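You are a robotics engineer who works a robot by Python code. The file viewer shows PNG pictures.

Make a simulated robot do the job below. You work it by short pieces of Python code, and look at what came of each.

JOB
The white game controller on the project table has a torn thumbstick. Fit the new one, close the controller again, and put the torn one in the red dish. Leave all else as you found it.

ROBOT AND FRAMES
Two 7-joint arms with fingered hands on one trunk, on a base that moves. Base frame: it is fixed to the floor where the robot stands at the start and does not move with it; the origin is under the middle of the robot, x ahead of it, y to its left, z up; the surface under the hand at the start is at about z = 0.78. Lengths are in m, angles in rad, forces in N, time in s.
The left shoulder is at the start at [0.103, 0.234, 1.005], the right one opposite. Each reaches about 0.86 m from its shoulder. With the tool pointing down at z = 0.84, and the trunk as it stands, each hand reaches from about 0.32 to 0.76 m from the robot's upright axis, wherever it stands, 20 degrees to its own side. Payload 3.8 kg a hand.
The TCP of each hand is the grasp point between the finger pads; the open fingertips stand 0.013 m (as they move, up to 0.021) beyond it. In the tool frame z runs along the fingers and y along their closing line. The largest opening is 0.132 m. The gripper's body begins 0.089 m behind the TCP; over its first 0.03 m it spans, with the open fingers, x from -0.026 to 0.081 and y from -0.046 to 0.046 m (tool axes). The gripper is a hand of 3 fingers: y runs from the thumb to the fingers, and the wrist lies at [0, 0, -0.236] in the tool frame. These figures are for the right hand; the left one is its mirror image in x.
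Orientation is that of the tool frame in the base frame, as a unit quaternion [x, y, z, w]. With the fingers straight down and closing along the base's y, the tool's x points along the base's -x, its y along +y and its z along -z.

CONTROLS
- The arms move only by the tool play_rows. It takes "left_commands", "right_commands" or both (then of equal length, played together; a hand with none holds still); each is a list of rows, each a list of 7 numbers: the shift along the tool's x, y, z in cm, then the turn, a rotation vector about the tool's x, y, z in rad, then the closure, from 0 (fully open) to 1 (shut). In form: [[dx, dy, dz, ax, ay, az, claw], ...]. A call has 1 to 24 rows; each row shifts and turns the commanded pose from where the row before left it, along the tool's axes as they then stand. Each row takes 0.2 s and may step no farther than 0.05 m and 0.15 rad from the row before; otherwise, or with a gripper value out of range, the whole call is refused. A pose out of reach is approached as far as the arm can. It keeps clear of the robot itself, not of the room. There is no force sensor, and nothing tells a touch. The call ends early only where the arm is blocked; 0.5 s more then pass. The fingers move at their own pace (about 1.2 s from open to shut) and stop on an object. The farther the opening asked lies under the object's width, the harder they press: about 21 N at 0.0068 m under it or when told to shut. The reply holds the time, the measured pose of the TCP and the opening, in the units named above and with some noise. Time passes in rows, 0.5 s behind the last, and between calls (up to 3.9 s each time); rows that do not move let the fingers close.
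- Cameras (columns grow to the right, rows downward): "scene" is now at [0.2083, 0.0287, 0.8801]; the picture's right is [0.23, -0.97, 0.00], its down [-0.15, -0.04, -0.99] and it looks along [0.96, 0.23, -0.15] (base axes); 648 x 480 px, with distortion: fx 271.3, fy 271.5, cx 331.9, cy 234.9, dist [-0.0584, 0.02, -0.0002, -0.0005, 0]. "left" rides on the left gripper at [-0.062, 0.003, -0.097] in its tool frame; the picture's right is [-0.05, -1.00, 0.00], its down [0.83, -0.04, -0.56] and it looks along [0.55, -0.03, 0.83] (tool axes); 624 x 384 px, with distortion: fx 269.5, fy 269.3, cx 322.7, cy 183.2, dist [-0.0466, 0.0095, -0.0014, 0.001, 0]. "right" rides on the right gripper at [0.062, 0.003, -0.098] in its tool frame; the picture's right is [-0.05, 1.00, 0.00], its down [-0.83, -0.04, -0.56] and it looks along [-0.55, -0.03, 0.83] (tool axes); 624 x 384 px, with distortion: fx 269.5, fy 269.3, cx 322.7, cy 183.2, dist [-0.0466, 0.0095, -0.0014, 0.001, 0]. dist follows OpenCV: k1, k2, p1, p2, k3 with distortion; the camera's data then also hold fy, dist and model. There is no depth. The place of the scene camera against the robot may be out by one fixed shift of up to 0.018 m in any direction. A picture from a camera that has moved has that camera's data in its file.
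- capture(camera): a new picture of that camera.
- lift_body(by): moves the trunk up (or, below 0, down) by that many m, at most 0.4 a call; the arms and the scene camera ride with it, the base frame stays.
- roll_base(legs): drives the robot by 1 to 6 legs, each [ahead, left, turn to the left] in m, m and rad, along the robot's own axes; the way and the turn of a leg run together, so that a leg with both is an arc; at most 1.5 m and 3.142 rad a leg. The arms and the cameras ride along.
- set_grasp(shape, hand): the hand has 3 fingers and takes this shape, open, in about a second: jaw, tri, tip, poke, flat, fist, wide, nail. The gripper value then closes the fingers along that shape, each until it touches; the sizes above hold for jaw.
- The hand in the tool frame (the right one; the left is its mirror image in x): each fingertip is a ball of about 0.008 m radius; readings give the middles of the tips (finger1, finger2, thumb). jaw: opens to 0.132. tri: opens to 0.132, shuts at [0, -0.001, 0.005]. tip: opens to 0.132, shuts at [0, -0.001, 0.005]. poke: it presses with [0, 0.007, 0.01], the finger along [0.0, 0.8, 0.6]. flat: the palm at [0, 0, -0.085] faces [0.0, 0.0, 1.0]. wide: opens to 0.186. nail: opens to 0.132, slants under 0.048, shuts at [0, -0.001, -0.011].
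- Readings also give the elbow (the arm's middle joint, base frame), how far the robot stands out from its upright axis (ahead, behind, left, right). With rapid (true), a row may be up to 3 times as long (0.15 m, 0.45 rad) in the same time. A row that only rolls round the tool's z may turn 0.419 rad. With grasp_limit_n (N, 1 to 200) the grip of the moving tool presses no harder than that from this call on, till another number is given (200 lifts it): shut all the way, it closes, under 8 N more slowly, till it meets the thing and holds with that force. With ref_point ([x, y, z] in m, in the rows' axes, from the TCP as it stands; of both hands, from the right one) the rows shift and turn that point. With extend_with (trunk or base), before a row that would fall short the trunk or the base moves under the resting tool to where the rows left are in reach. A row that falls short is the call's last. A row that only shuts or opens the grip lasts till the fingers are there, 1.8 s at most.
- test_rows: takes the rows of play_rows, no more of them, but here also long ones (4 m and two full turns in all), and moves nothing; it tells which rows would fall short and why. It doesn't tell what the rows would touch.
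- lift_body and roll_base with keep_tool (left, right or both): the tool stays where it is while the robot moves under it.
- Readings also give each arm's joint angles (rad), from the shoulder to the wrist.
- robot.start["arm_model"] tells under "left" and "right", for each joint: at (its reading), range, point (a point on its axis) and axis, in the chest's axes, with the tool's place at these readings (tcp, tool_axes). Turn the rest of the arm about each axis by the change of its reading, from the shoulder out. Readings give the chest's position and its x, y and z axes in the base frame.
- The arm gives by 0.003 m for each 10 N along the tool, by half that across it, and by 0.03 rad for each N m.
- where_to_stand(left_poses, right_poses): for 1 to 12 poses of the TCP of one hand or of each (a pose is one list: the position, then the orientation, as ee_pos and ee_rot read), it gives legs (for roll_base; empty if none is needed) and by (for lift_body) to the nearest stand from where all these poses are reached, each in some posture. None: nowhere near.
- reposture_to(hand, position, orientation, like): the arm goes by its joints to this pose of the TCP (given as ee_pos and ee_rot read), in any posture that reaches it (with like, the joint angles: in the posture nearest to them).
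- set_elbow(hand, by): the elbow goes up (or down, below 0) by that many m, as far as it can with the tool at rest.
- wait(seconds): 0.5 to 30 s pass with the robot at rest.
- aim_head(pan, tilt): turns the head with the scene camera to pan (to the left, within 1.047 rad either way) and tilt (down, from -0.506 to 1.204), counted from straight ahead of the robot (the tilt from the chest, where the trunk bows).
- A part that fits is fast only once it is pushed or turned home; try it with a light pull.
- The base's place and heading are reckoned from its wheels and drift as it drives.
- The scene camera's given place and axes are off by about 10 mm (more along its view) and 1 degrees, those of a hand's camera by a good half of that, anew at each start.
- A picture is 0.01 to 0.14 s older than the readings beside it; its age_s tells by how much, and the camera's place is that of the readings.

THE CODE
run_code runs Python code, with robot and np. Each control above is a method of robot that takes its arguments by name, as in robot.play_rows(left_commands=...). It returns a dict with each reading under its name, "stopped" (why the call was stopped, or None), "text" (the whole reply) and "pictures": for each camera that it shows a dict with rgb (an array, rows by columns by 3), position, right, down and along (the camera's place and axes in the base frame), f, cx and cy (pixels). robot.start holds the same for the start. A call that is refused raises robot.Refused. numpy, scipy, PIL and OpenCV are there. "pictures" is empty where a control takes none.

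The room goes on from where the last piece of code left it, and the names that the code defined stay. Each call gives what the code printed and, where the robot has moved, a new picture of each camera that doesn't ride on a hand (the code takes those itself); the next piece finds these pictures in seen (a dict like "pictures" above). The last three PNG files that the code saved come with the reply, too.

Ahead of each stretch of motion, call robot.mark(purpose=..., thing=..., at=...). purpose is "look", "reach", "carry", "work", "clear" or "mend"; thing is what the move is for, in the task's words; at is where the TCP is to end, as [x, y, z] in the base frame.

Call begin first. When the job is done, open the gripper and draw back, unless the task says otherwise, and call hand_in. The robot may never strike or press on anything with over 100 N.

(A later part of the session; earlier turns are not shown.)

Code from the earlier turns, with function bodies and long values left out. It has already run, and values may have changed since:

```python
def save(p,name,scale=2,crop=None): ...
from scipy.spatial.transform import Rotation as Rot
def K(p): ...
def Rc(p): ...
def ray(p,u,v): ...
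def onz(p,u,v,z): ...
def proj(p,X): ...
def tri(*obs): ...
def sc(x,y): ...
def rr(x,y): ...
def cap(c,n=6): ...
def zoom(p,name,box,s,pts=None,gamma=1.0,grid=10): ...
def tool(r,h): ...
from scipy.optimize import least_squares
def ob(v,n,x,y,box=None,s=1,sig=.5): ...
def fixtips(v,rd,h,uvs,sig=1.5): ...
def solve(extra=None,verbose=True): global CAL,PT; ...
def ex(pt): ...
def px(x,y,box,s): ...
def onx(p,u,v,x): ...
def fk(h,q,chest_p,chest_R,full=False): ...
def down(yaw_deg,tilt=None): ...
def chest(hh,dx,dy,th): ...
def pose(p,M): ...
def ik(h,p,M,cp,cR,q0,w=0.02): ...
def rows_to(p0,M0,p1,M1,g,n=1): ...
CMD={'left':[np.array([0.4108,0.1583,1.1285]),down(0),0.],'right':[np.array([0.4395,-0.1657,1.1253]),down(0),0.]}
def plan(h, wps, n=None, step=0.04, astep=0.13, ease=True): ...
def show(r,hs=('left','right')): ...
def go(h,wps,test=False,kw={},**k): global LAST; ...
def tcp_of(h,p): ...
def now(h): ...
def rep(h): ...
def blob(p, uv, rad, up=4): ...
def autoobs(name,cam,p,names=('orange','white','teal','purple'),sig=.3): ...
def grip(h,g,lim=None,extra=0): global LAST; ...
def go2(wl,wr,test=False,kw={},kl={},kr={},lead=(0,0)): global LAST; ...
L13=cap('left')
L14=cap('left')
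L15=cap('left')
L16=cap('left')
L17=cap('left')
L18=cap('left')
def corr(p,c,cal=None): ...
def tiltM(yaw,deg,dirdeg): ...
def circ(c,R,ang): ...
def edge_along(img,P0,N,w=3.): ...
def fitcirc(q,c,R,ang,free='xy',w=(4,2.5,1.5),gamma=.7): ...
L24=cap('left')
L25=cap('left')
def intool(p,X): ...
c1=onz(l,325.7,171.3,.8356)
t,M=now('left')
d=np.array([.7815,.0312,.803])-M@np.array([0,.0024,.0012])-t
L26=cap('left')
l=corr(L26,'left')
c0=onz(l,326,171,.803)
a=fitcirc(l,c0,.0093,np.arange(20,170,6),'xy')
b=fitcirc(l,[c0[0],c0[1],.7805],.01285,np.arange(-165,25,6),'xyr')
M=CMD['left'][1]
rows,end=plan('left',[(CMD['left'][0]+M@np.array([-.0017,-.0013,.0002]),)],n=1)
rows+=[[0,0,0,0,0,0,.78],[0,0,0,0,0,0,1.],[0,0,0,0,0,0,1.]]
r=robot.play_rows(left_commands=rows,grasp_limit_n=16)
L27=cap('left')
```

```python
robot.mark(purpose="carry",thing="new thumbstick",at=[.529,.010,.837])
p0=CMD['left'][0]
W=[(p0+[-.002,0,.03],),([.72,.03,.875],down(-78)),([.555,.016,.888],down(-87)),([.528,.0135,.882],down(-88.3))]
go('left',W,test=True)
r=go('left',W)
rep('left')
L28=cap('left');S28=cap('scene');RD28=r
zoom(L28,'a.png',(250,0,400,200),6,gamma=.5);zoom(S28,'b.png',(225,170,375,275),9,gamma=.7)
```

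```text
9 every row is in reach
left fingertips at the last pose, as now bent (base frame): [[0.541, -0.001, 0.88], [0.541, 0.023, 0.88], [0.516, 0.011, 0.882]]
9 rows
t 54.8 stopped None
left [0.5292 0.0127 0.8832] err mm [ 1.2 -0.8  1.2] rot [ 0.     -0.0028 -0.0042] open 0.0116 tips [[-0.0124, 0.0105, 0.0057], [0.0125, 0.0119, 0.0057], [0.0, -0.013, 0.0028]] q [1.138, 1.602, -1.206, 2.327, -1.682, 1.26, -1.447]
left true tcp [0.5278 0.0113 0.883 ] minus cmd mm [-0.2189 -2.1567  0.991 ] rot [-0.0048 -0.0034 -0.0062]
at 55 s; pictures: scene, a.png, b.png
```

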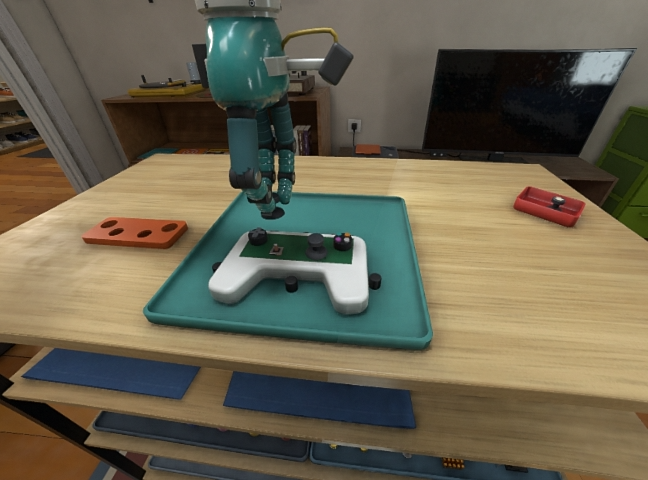

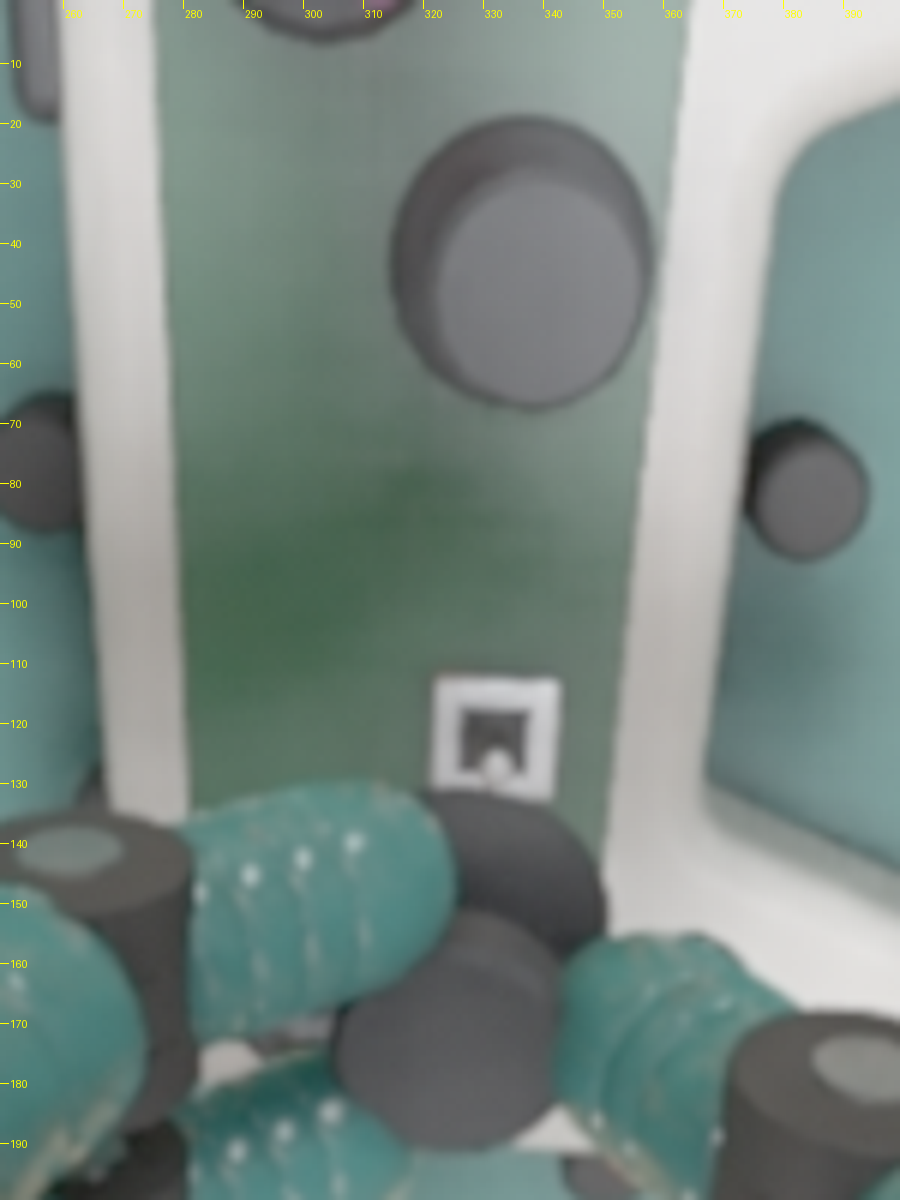

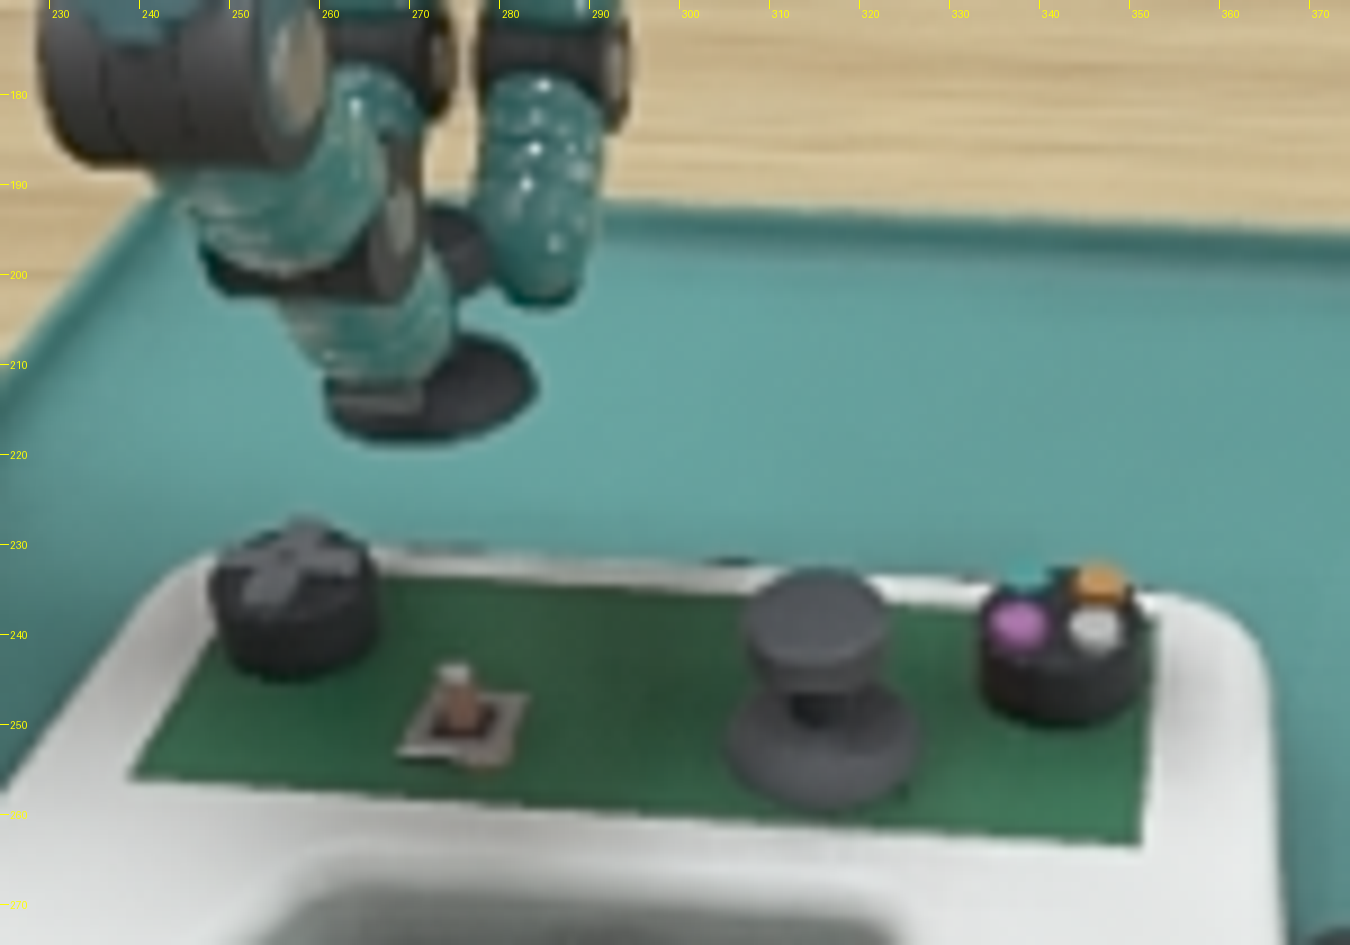

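```python
def gimg(p,g=.6): return 255*(np.asarray(p['rgb'],float)/255)**g
def line_pts(q,uv0,uv1,z,n=14,w=4):
    P0=np.linspace(uv0,uv1,n);T=np.array(uv1,float)-uv0;N=np.tile([T[1],-T[0]]/np.linalg.norm(T),(n,1))
    E,_=edge_along(gimg(q),P0,N,w);X=np.array([onz(q,*e,z) for e in E])
    c=X.mean(0);d=np.linalg.svd(X-c)[2][0];s_=(X-c)@d;print('  line rms mm',1000*np.std((X-c)@[-d[1],d[0],0]),c,np.degrees(np.arctan2(d[1],d[0]))%180)
    return c,d,s_
ZB=.812
l=corr(L14,'left')
far=line_pts(l,(247,25),(256.5,120),ZB);near=line_pts(l,(363.3,25),(352.3,122),ZB);lft=line_pts(l,(314,211),(341,211.6),ZB,8)
def arc_pts(q,c,R,ang,w=2.5):
    P0=proj(q,circ(c,R,ang));T=proj(q,circ(c,R,ang+.5))-P0;N=np.c_[T[:,1],-T[:,0]];N/=np.linalg.norm(N,axis=1)[:,None]
    return edge_along(gimg(q),P0,N,w)[0]
c1=onz(l,332,58.5,.8356)
cR=fitcirc(l,c1,.0093,np.arange(50,135,4),'xy',w=(3,2,1.5));sR=fitcirc(l,[cR[0][0],cR[0][1],.8131],.01285,np.arange(-175,5,5),'xy',w=(3,2,1.5));print(cR,sR)
c1=onz(l,325.7,171.3,.8356)
cT=fitcirc(l,c1,.0093,np.arange(-5,150,5),'xy',w=(1.5,1.5,1.));sT=fitcirc(l,[c1[0],c1[1],.8131],.01285,np.arange(-180,0,5),'xy',w=(2,1.5,1.2));print(cT,sT)
zoom(L14,'a.png',(240,0,400,230),6,gamma=.5,pts=proj(l,np.r_[circ(cR[0],.0093,np.arange(0,360,10)),circ(sR[0],.01285,np.arange(0,360,10)),circ(cT[0],.0093,np.arange(0,360,10)),circ(sT[0],.01285,np.arange(0,360,10))]))
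```

```text
line rms mm 0.02774726470796418 [ 0.5594 -0.0219  0.812 ] 92.06400558632781
  line rms mm 0.10733629818401123 [ 0.5105 -0.0245  0.812 ] 91.88360508415374
  line rms mm 0.046839031911622905 [0.5187 0.0558 0.812 ] 1.4284435748700446
(array([ 0.5243, -0.0346,  0.8356]), 0.0093, np.float64(0.4267132651494122)) (array([ 0.5249, -0.034 ,  0.8131]), 0.01285, np.float64(0.21720556076659658))
(array([0.523 , 0.0119, 0.8356]), 0.0093, np.float64(0.47033572782982586)) (array([0.522 , 0.013 , 0.8131]), 0.01285, np.float64(0.589861402226806))
at 55 s; pictures: a.png
```

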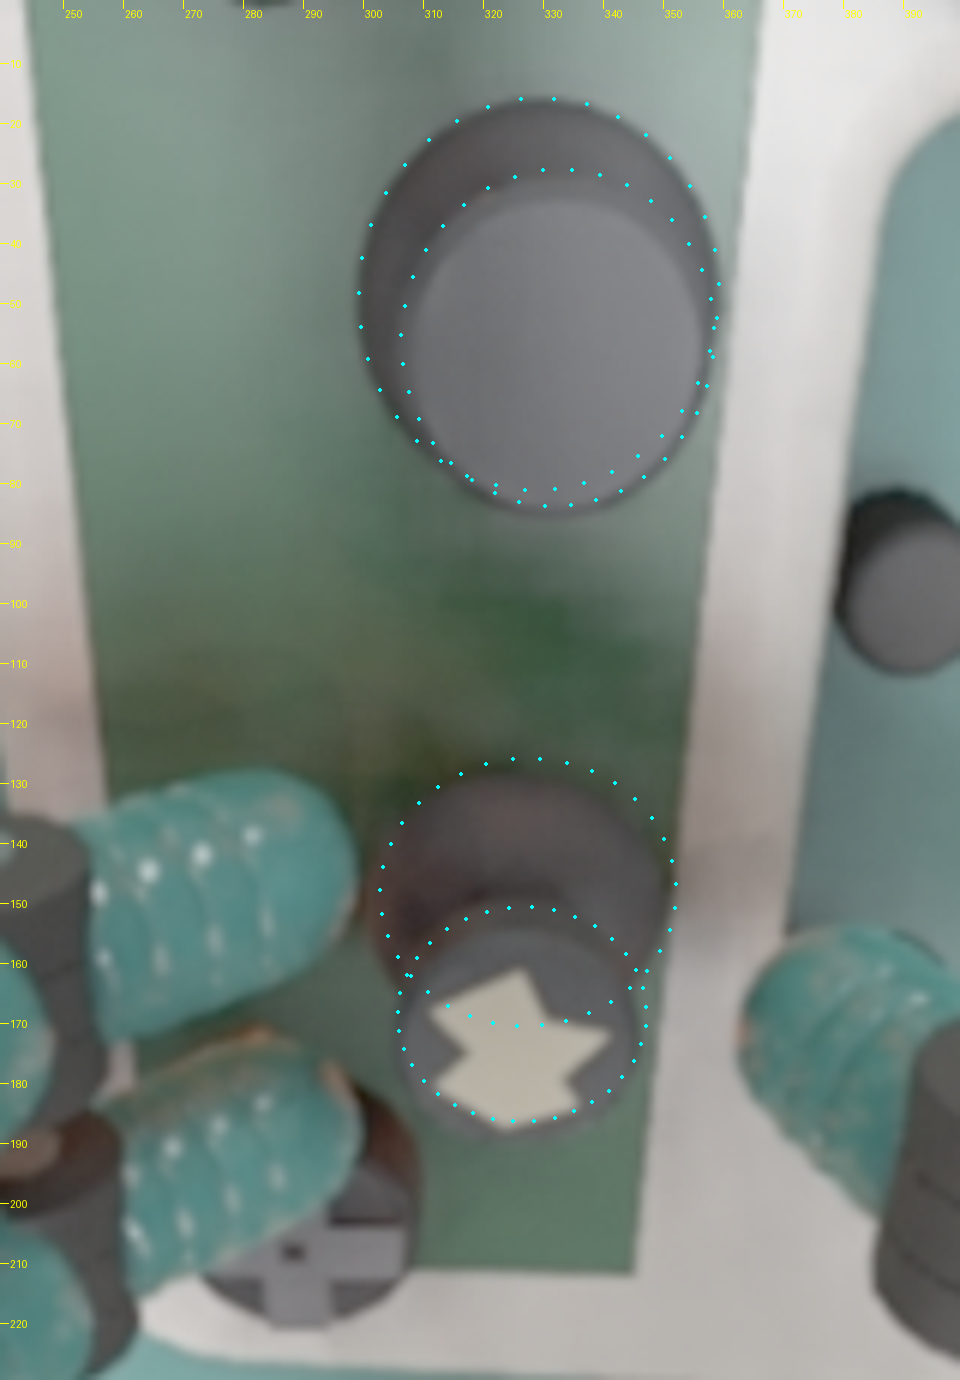

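```python
def chroma(p):
    a=np.asarray(p['rgb'],float);f=a[...,1]-(a[...,0]+a[...,2])/2;return np.dstack([f,f,f])
def fitc(q,c,R,ang,free='xy',w=(3,2.5,2.),img=None):
    img=chroma(q) if img is None else img;c=np.array(c,float);ang=np.array(ang,float)
    for ww in w:
        P0=proj(q,circ(c,R,ang));T=proj(q,circ(c,R,ang+.5))-P0;N=np.c_[T[:,1],-T[:,0]];N/=np.linalg.norm(N,axis=1)[:,None]
        E,_=edge_along(img,P0,N,ww)
        def f(x):
            return np.r_[((proj(q,circ([x[0],x[1],c[2]],x[2] if 'r' in free else R,ang))-E)*N).sum(1),1e-6*x[2]]
        s_=least_squares(f,[c[0],c[1],R],x_scale=.001,loss='soft_l1',f_scale=.3);c[:2]=s_.x[:2]
        if 'r' in free:R=s_.x[2]
    return c,round(R,5),round(np.sqrt(np.mean(s_.fun**2)),2)
def line2(q,X0,X1,n=14,w=4):
    Xs=np.linspace(X0,X1,n);P0=proj(q,Xs);T=P0[-1]-P0[0];N=np.tile([T[1],-T[0]]/np.linalg.norm(T),(n,1))
    E,_=edge_along(np.asarray(q['rgb'],float),P0,N,w);X=np.array([onz(q,*e,X0[2]) for e in E])
    c=X.mean(0);d=np.linalg.svd(X-c)[2][0];d*=np.sign(d[1]);return c,d,np.std((X-c)@[-d[1],d[0],0])
def board(p,sh=(0,0),zb=.812,pr=True):
    q=corr(p,'left');sh=np.array([sh[0],sh[1],zb-.812])
    f=line2(q,np.array([.5599,-.036,.812])+sh,np.array([.5587,-.002,.812])+sh);n=line2(q,np.array([.5109,-.036,.812])+sh,np.array([.5098,-.002,.812])+sh)
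    d=(f[1]+n[1])/2;e=np.array([d[1],-d[0],0]);wd=(f[0]-n[0])@e
    s_=fitc(q,np.array([.5249,-.034,.8131])+sh,.01285,np.r_[np.arange(-140,5,4)],'xy')
    c_=fitc(q,np.array([.5247,-.0343,.8356])+sh,.0093,np.arange(60,125,3),'xy')
    mid=(f[0]+n[0])/2;o=mid+d*(((s_[0]+c_[0])/2-mid)@d)
    if pr: print('  width %.2f yaw %.2f'%(wd*1000,np.degrees(np.arctan2(d[1],d[0]))-90),'origin',o,'skirtR',s_,'capR',c_,'rms',round(f[2]*1000,2),round(n[2]*1000,2))
    return o,e,d,wd
def inb(B,X): return 1000*np.array([(X-B[0])@B[1],(X-B[0])@B[2]])
for nm,p in(('L13',L13),('L14',L14),('L15',L15),('L16',L16),('L17',L17)):
    print(nm);B=board(p);t,M=tcp_of('left',p);print('  tcp',t,inb(B,t))
    q=corr(p,'left')
    if nm in('L13','L14'):
        s_=fitc(q,[.5233,.0142,.8131],.01285,np.arange(-150,0,4));c_=fitc(q,[.5233,.0137,.8356],.0093,np.arange(70,160,3));print('  torn',s_,inb(B,s_[0]),c_,inb(B,c_[0]),intool(p,s_[0]),intool(p,c_[0]))
    if nm=='L17': print('  post',inb(B,onz(q,326.7,120.2,.8217)))
print('L28');B=board(L28,(.0027,-.0025));t,M=tcp_of('left',L28);q=corr(L28,'left');print('  tcp',t,inb(B,t),'post',onz(q,332.2,127,.8217),inb(B,onz(q,332.2,127,.8217)))
```

```text
L13
  width 48.90 yaw 2.03 origin [ 0.5361 -0.0336  0.812 ] skirtR (array([ 0.5257, -0.034 ,  0.8131]), 0.01285, np.float64(0.12)) capR (array([ 0.5255, -0.0339,  0.8356]), 0.0093, np.float64(0.17)) rms 0.04 0.12
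  tcp [0.5203 0.0144 0.8692] [-14.0819  48.5265]
  torn (array([0.524 , 0.0141, 0.8131]), 0.01285, np.float64(0.15)) [-10.4073  48.1024] (array([0.5241, 0.014 , 0.8356]), 0.0093, np.float64(0.07)) [-10.3423  47.9965] [-0.0005  0.0036  0.0561] [-0.0006  0.0037  0.0336]
L14
  width 49.07 yaw 1.97 origin [ 0.5353 -0.0335  0.812 ] skirtR (array([ 0.5249, -0.034 ,  0.8131]), 0.01285, np.float64(0.13)) capR (array([ 0.5244, -0.0338,  0.8356]), 0.0093, np.float64(0.24)) rms 0.04 0.08
  tcp [0.5206 0.0139 0.8367] [-13.0797  47.9185]
  torn (array([0.5233, 0.0143, 0.8131]), 0.01285, np.float64(0.56)) [-10.3473  48.2221] (array([0.5232, 0.0141, 0.8356]), 0.0093, np.float64(0.14)) [-10.4765  47.9848] [0.0003 0.0027 0.0236] [0.0001 0.0026 0.0011]
L15
  width 49.22 yaw 1.97 origin [ 0.5357 -0.0333  0.812 ] skirtR (array([ 0.5253, -0.0338,  0.8131]), 0.01285, np.float64(0.13)) capR (array([ 0.5249, -0.0335,  0.8356]), 0.0093, np.float64(0.17)) rms 0.04 0.07
  tcp [0.521  0.0139 0.8371] [-13.1254  47.6566]
L16
  width 49.14 yaw 1.59 origin [ 0.5368 -0.0328  0.812 ] skirtR (array([ 0.5265, -0.0332,  0.8131]), 0.01285, np.float64(0.15)) capR (array([ 0.5261, -0.033 ,  0.8356]), 0.0093, np.float64(0.17)) rms 0.02 0.05
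  tcp [0.5228 0.0136 0.8494] [-12.7713  46.7468]
L17
  width 49.32 yaw 1.76 origin [ 0.5364 -0.0341  0.812 ] skirtR (array([ 0.5258, -0.0347,  0.8131]), 0.01285, np.float64(0.11)) capR (array([ 0.5263, -0.0342,  0.8356]), 0.0093, np.float64(0.21)) rms 0.05 0.1
  tcp [0.5236 0.0126 0.8933] [-11.347   47.0368]
  post [-10.4939  47.9227]
L28
  width 48.69 yaw 1.55 origin [ 0.537  -0.0347  0.812 ] skirtR (array([ 0.5265, -0.035 ,  0.8131]), 0.01285, np.float64(0.11)) capR (array([ 0.5267, -0.035 ,  0.8356]), 0.0093, np.float64(0.34)) rms 0.06 0.13
  tcp [0.5278 0.0113 0.883 ] [-7.9743 46.2936] post [0.5254 0.0125 0.8217] [-10.3016  47.5244]
at 55 s; pictures: none, as the robot has not moved
```

```python
def inhand(p,zs=.0228,zc=.0003,img=None,show_=None):
    q=corr(p,'left');t,M=tcp_of('left',p)
    # work in a frame fixed to the tool (nominal heading -88.3)
    M0=down(-88.3);A=M0@M.T;qq=dict(q);qq['position']=A@(q['position']-t);qq['right'],qq['down'],qq['along']=(A@Rc(q)).T
    s_=fitc(qq,M0@[.001,.002,zs],.01285,np.arange(-178,-85,3),img=img,w=(2.5,2,2))
    c_=fitc(qq,M0@[.001,.002,zc],.0093,np.arange(80,140,3),img=img,w=(2.5,2,2))
    if show_: zoom(p,show_,(280,110,380,210),10,gamma=.5,pts=proj(qq,np.r_[circ(s_[0],.01285,np.arange(0,360,10)),circ(c_[0],.0093,np.arange(0,360,10))]))
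    return 1000*M0.T@s_[0],s_[2],1000*M0.T@c_[0],c_[2]
print('L26',inhand(L26,.0234,.0009,np.asarray(L26['rgb'],float)) )
print('L27',inhand(L27,img=np.asarray(L27['rgb'],float),show_='a.png'))
print('L28',inhand(L28,img=np.asarray(L28['rgb'],float),show_='b.png'))
print('L15',inhand(L15,.0236,.0011));print('L16',inhand(L16,.0236,.0011));print('L18',inhand(L18,.0236,.0011,np.asarray(L18['rgb'],float)))
```

```text
L26 (array([-1.5789,  1.3973, 23.4   ]), np.float64(0.07), array([1.8284, 6.493 , 0.9   ]), np.float64(1.27))
L27 (array([ 1.024 ,  1.8567, 22.8   ]), np.float64(0.16), array([0.3942, 2.3636, 0.3   ]), np.float64(0.07))
L28 (array([ 1.1585,  1.7177, 22.8   ]), np.float64(0.47), array([0.39  , 2.8885, 0.3   ]), np.float64(0.13))
L15 (array([ 0.4501,  2.6674, 23.6   ]), np.float64(0.23), array([0.4051, 2.9787, 1.1   ]), np.float64(0.08))
L16 (array([ 0.595 ,  2.3288, 23.6   ]), np.float64(0.7), array([0.1306, 3.0882, 1.1   ]), np.float64(0.09))
L18 (array([ 0.4077,  2.5154, 23.6   ]), np.float64(0.06), array([-0.2496,  2.7884,  1.1   ]), np.float64(0.34))
at 55 s; pictures: a.png, b.png
```

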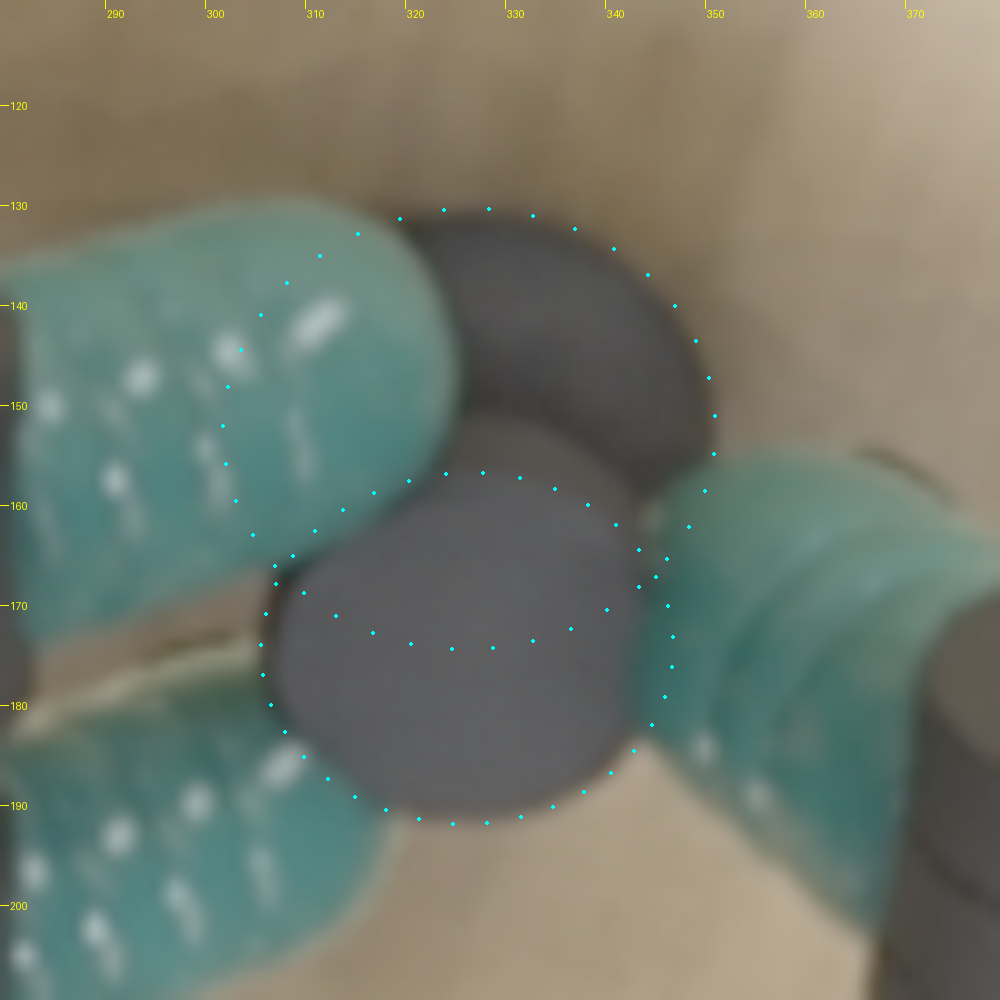

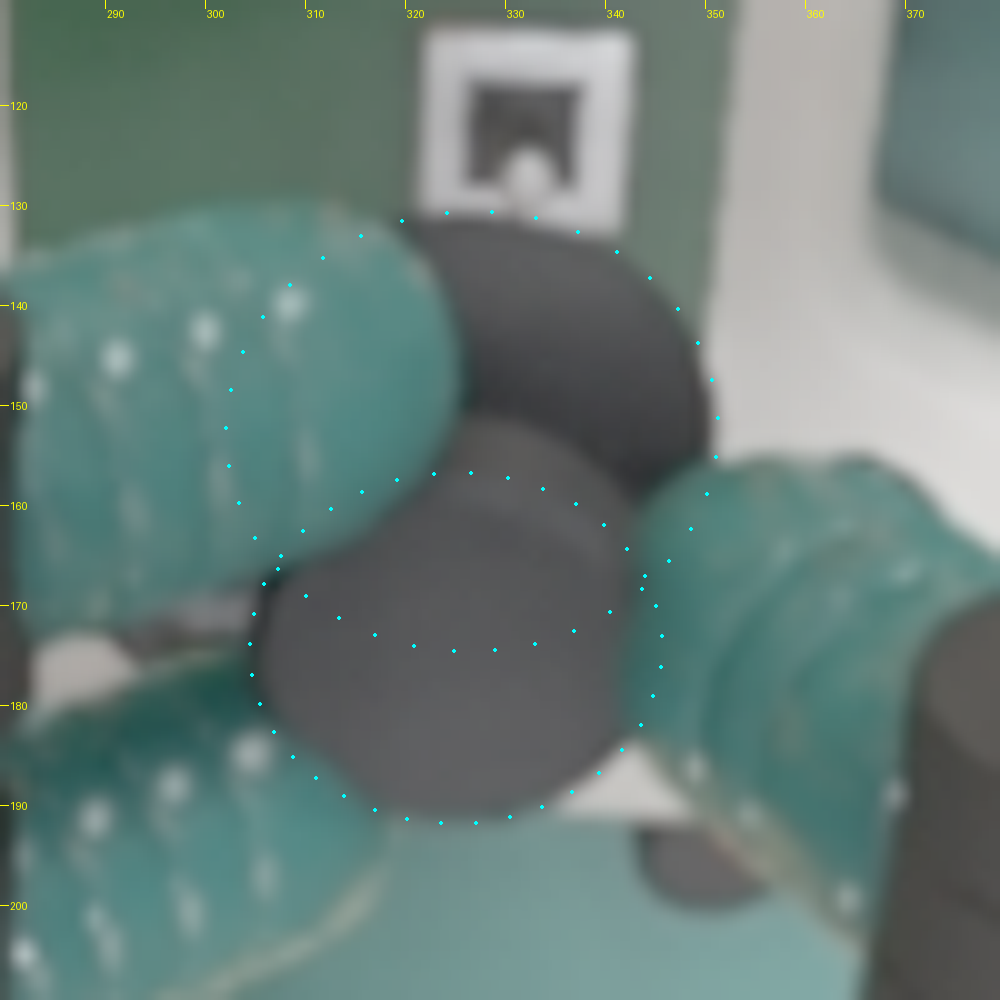

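```python
def board2(p,sh):
    zb=.812
    for i in range(3):
        B=board(p,sh,zb,False) if zb==.812 else boardz(p,sh,zb)
        h=corr(p,'left')['position'][2]-zb;zb-=h*(.0491/B[3]-1)
    return B,zb
def boardz(p,sh,zb): return board(p,sh,zb,False)
d=-.0044*B[1]+.0009*B[2]+[0,0,-.0355]
Mn=Rot.from_rotvec([.002,.002,.0]).as_matrix()@CMD['left'][1]
r=go('left',[(CMD['left'][0]+d*[1,1,.5],Mn),(CMD['left'][0]+d,)],n=5)
L29=cap('left');S29=cap('scene',10);RD29=r
B,zb=board2(L29,(.0027,-.001));t,M=rep('left');print('zb',zb,'width',B[3],'height over board',t[2]-zb,'tcp in board',inb(B,t))
board(L29,(.0027,-.001))
print(inhand(L29))
zoom(L29,'a.png',(250,0,400,220),5,gamma=.5);zoom(S29,'b.png',(245,205,335,270),14,gamma=.7)
```

```text
5 rows
t 56.2 stopped None
left [0.5243 0.0118 0.8485] err mm [ 0.7227 -2.4807  2.    ] rot [ 0.0022 -0.0005 -0.007 ] open 0.0117 tips [[-0.0124, 0.0105, 0.0057], [0.0125, 0.0119, 0.0057], [0.0, -0.013, 0.0028]] q [1.075, 1.541, -1.243, 2.3, -1.784, 1.225, -1.415]
left true tcp [0.5237 0.0104 0.8475] minus cmd mm [ 0.0754 -3.8382  0.9796] rot [-0.0006 -0.0041 -0.0044]
zb 0.8096295781923937 width 0.04896019957753994 height over board 0.03785001235397745 tcp in board [-11.0129  46.3097]
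  width 48.67 yaw 2.00 origin [ 0.5363 -0.0357  0.812 ] skirtR (array([ 0.5256, -0.0359,  0.8131]), 0.01285, np.float64(0.13)) capR (array([ 0.5253, -0.0362,  0.8356]), 0.0093, np.float64(0.09)) rms 0.02 0.09
(array([ 0.7873,  2.1977, 22.8   ]), np.float64(0.7), array([0.4778, 2.4645, 0.3   ]), np.float64(0.07))
at 56 s; pictures: scene, a.png, b.png
```

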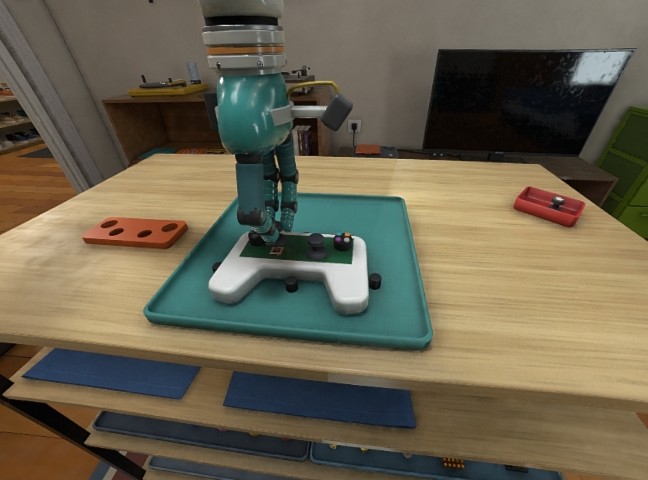

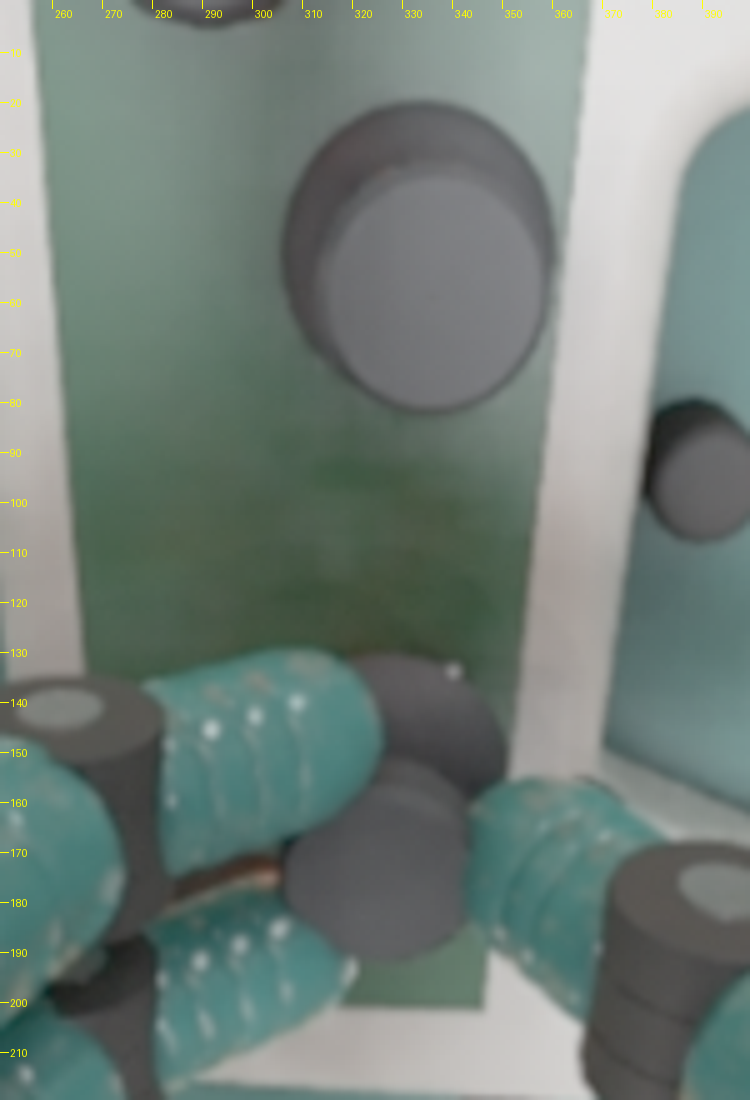

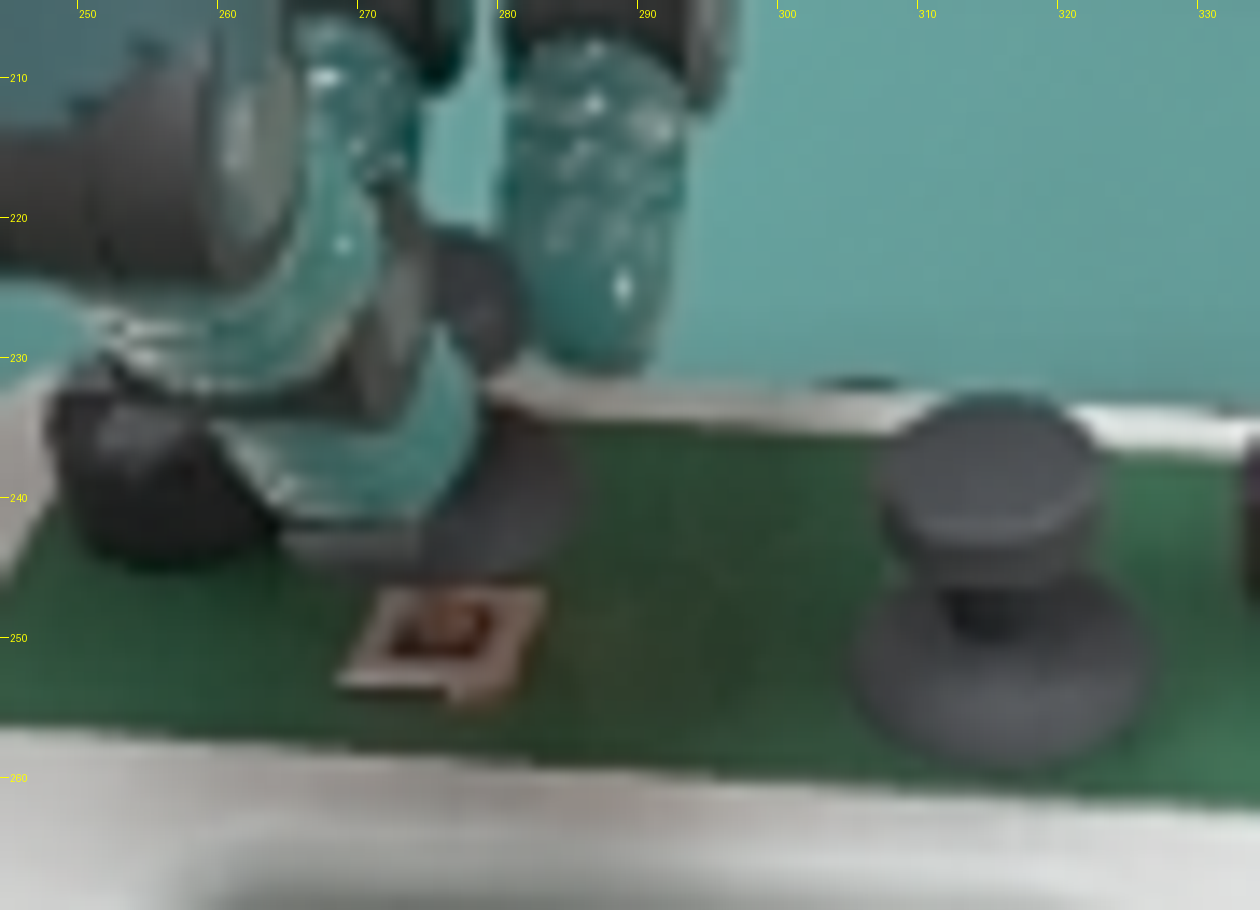

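```python
def status(p,sh=(.0012,-.001)):
    B=board(p,sh);t,M=tcp_of('left',p);q=corr(p,'left')
    h=q['position'][2]-.812;dz=h*(.0491/B[3]-1)
    print('tcp z',t[2],'dz by width',dz,'socket in board (want -10.4, 48.0)',inb(B,t+M@[.0009,.002,.0228]),'tilt',M[:2,2]);return B
B=status(L29)
d=-.0014*B[1]+.0008*B[2]+[0,0,-.0025]
r=go('left',[(CMD['left'][0]+d,)],n=2)
L30=cap('left');S30=cap('scene',10);RD30=r
B=status(L30)
zoom(L30,'a.png',(250,0,400,220),5,gamma=.5);zoom(S30,'b.png',(245,205,335,270),14,gamma=.7)
```

```text
width 48.36 yaw 1.56 origin [ 0.536  -0.0358  0.812 ] skirtR (array([ 0.5256, -0.0359,  0.8131]), 0.01285, np.float64(0.13)) capR (array([ 0.5253, -0.0362,  0.8356]), 0.0093, np.float64(0.08)) rms 0.04 0.1
tcp z 0.8474757063438362 dz by width 0.002121117580553171 socket in board (want -10.4, 48.0) [-9.0009 47.4769] tilt [0.0021 0.0014]
2 rows
t 56.8 stopped None
left [0.5224 0.0122 0.8454] err mm [ 0.2439 -2.8424  1.4   ] rot [ 0.0022 -0.0005 -0.0042] open 0.0117 tips [[-0.0124, 0.0105, 0.0057], [0.0125, 0.0119, 0.0057], [0.0, -0.013, 0.0028]] q [1.068, 1.538, -1.246, 2.302, -1.794, 1.22, -1.41]
  width 48.76 yaw 1.48 origin [ 0.5374 -0.0361  0.812 ] skirtR (array([ 0.5271, -0.0364,  0.8131]), 0.01285, np.float64(0.13)) capR (array([ 0.5267, -0.0365,  0.8356]), 0.0093, np.float64(0.13)) rms 0.03 0.07
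tcp z 0.8451563694864771 dz by width 0.0009602283632208036 socket in board (want -10.4, 48.0) [-11.1802  48.011 ] tilt [0.0004 0.0042]
at 57 s; pictures: scene, a.png, b.png
```

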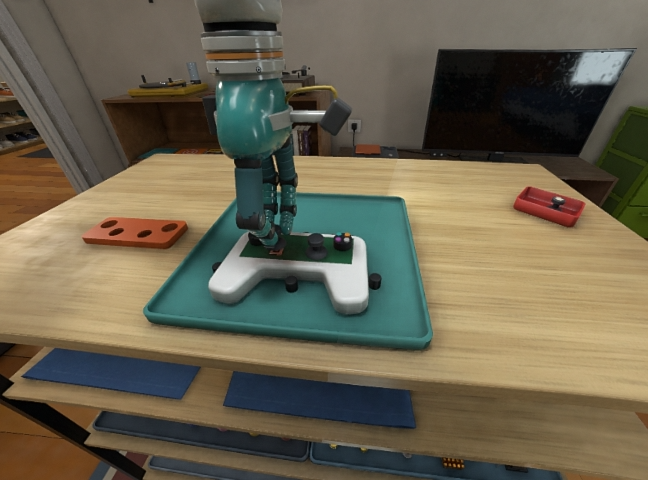

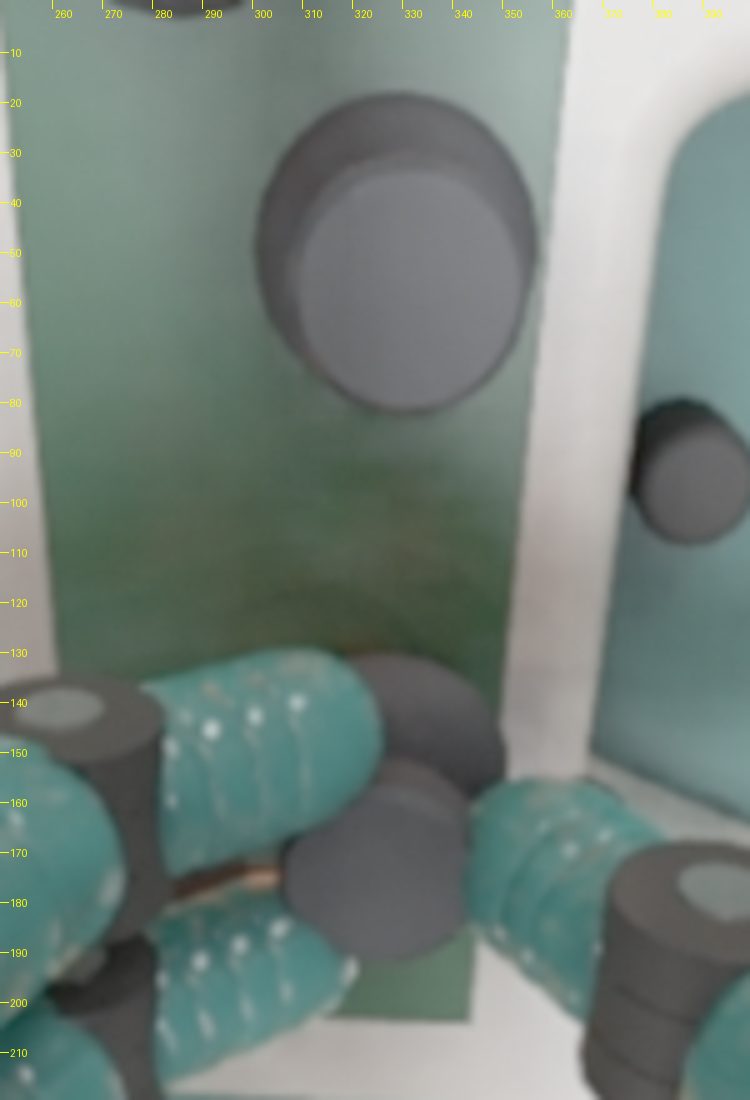

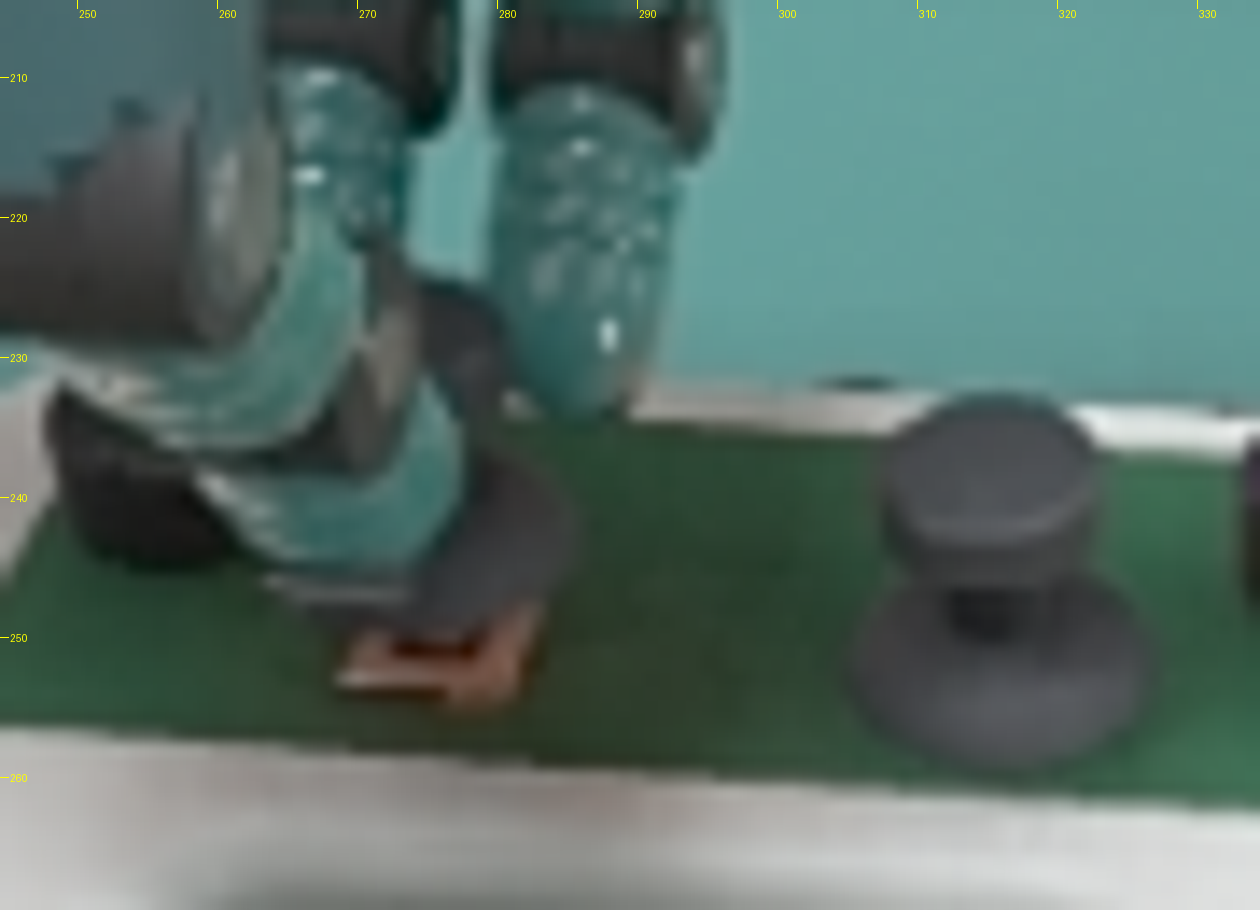

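```python
robot.mark(purpose="work",thing="new thumbstick (push it onto its post)",at=[.523,.012,.835])
p0=CMD['left'][0]+.0006*B[1]
r=go('left',[(p0+[0,0,-.0008],),(p0+[0,0,-.006],)],n=5,ease=False)
L31=cap('left');S31=cap('scene',10);RD31=r
B=status(L31);print(inhand(L31))
zoom(L31,'a.png',(250,0,400,220),5,gamma=.5);zoom(S31,'b.png',(245,205,335,270),14,gamma=.7)
```

```text
5 rows
t 58.1 stopped None
left [0.5242 0.0126 0.8414] err mm [ 1.4441 -2.4579  3.4   ] rot [ 0.0023 -0.0033 -0.007 ] open 0.0114 tips [[-0.0124, 0.0105, 0.0057], [0.0127, 0.0115, 0.0045], [0.0, -0.013, 0.0028]] q [1.061, 1.532, -1.25, 2.295, -1.803, 1.216, -1.412]
  width 48.79 yaw 1.45 origin [ 0.5362 -0.0355  0.812 ] skirtR (array([ 0.5259, -0.0357,  0.8131]), 0.01285, np.float64(0.11)) capR (array([ 0.5256, -0.0357,  0.8356]), 0.0093, np.float64(0.12)) rms 0.04 0.06
tcp z 0.8413710344300914 dz by width 0.000852229099800521 socket in board (want -10.4, 48.0) [-10.2606  47.8342] tilt [0.0015 0.0013]
(array([ 1.424,  1.377, 22.8  ]), np.float64(0.76), array([0.8276, 2.3542, 0.3   ]), np.float64(0.07))
at 58 s; pictures: scene, a.png, b.png
```

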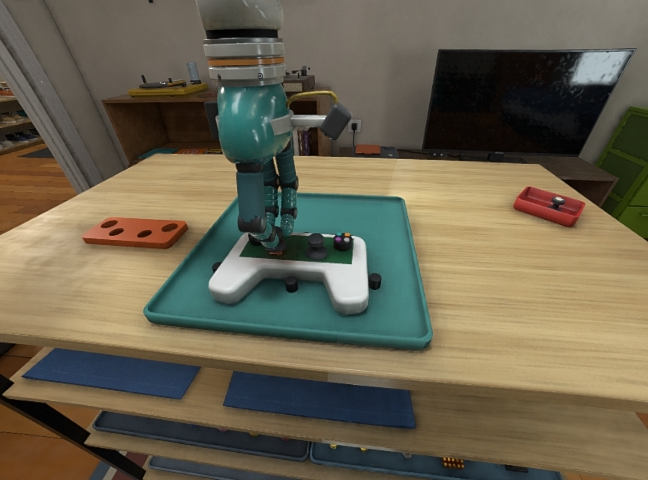

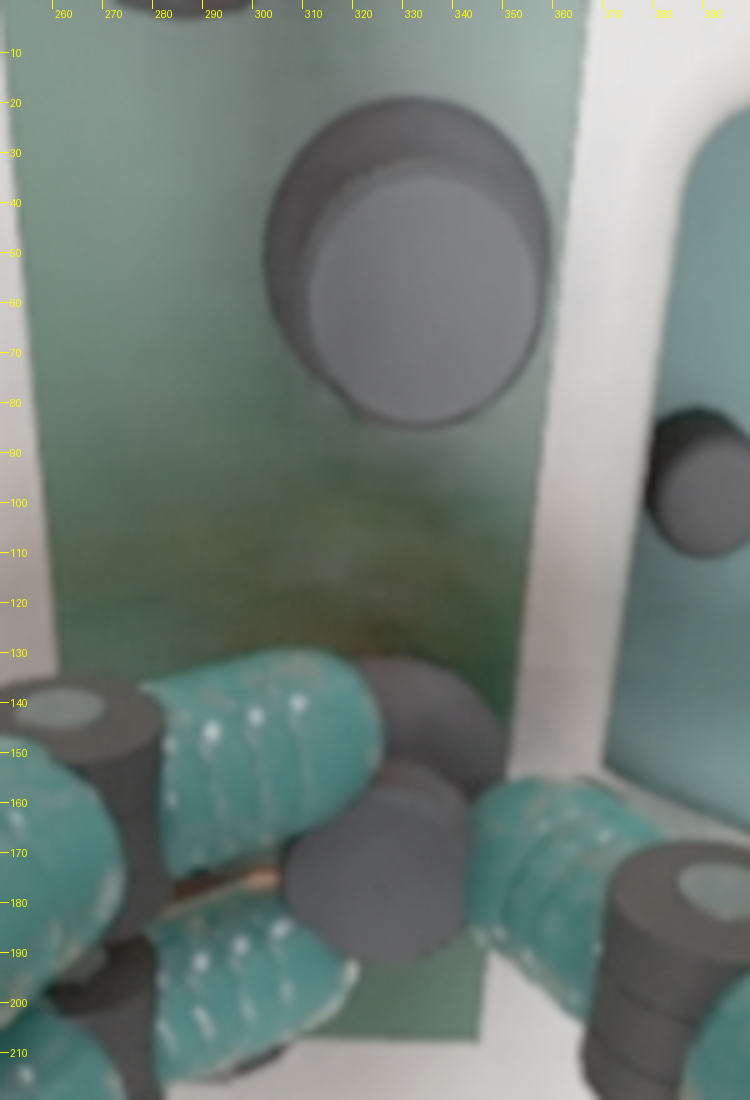

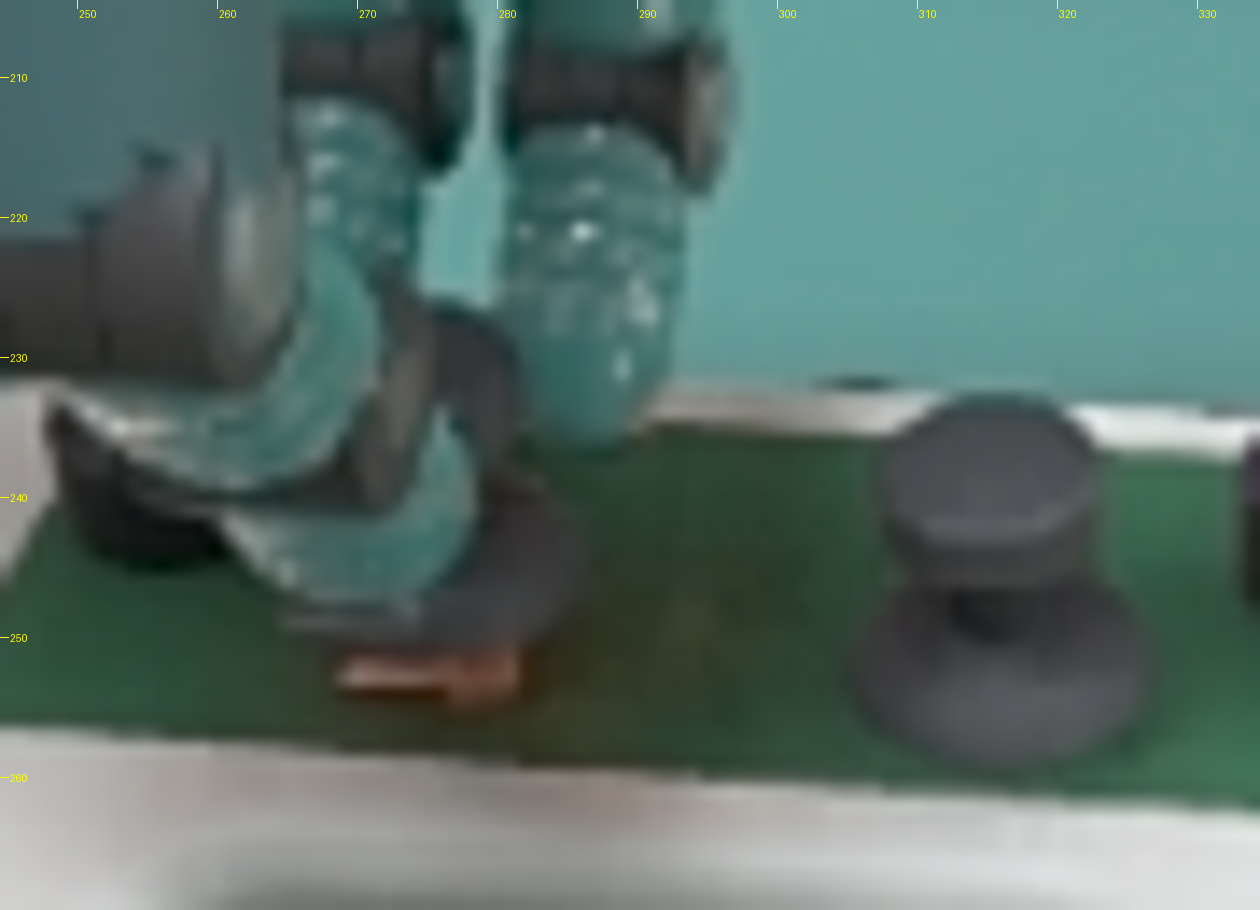

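```python
r=go('left',[(CMD['left'][0]+[0,0,-.006],)],n=5,ease=False,kw=dict(grasp_limit_n=21))
L32=cap('left');S32=cap('scene',10);RD32=r
B=status(L32);print(inhand(L32))
zoom(L32,'a.png',(250,0,400,220),5,gamma=.5);zoom(S32,'b.png',(245,205,335,270),14,gamma=.7)
```

```text
5 rows
t 59.4 stopped None
left [0.5234 0.0121 0.8359] err mm [ 0.6441 -2.9579  3.9   ] rot [ 0.0023 -0.0033 -0.007 ] open 0.0113 tips [[-0.0111, 0.0097, 0.0041], [0.0127, 0.0115, 0.0045], [0.0, -0.013, 0.0028]] q [1.052, 1.522, -1.255, 2.286, -1.817, 1.21, -1.412]
  width 49.28 yaw 1.42 origin [ 0.5374 -0.0341  0.812 ] skirtR (array([ 0.527 , -0.0344,  0.8131]), 0.01285, np.float64(0.16)) capR (array([ 0.5266, -0.0343,  0.8356]), 0.0093, np.float64(0.08)) rms 0.04 0.07
tcp z 0.8376088467316654 dz by width -0.0004716358402970699 socket in board (want -10.4, 48.0) [-10.4916  47.5623] tilt [0.0027 0.0052]
(array([ 1.7036,  1.85  , 22.8   ]), np.float64(0.59), array([1.3464, 2.5275, 0.3   ]), np.float64(0.06))
at 59 s; pictures: scene, a.png, b.png
```

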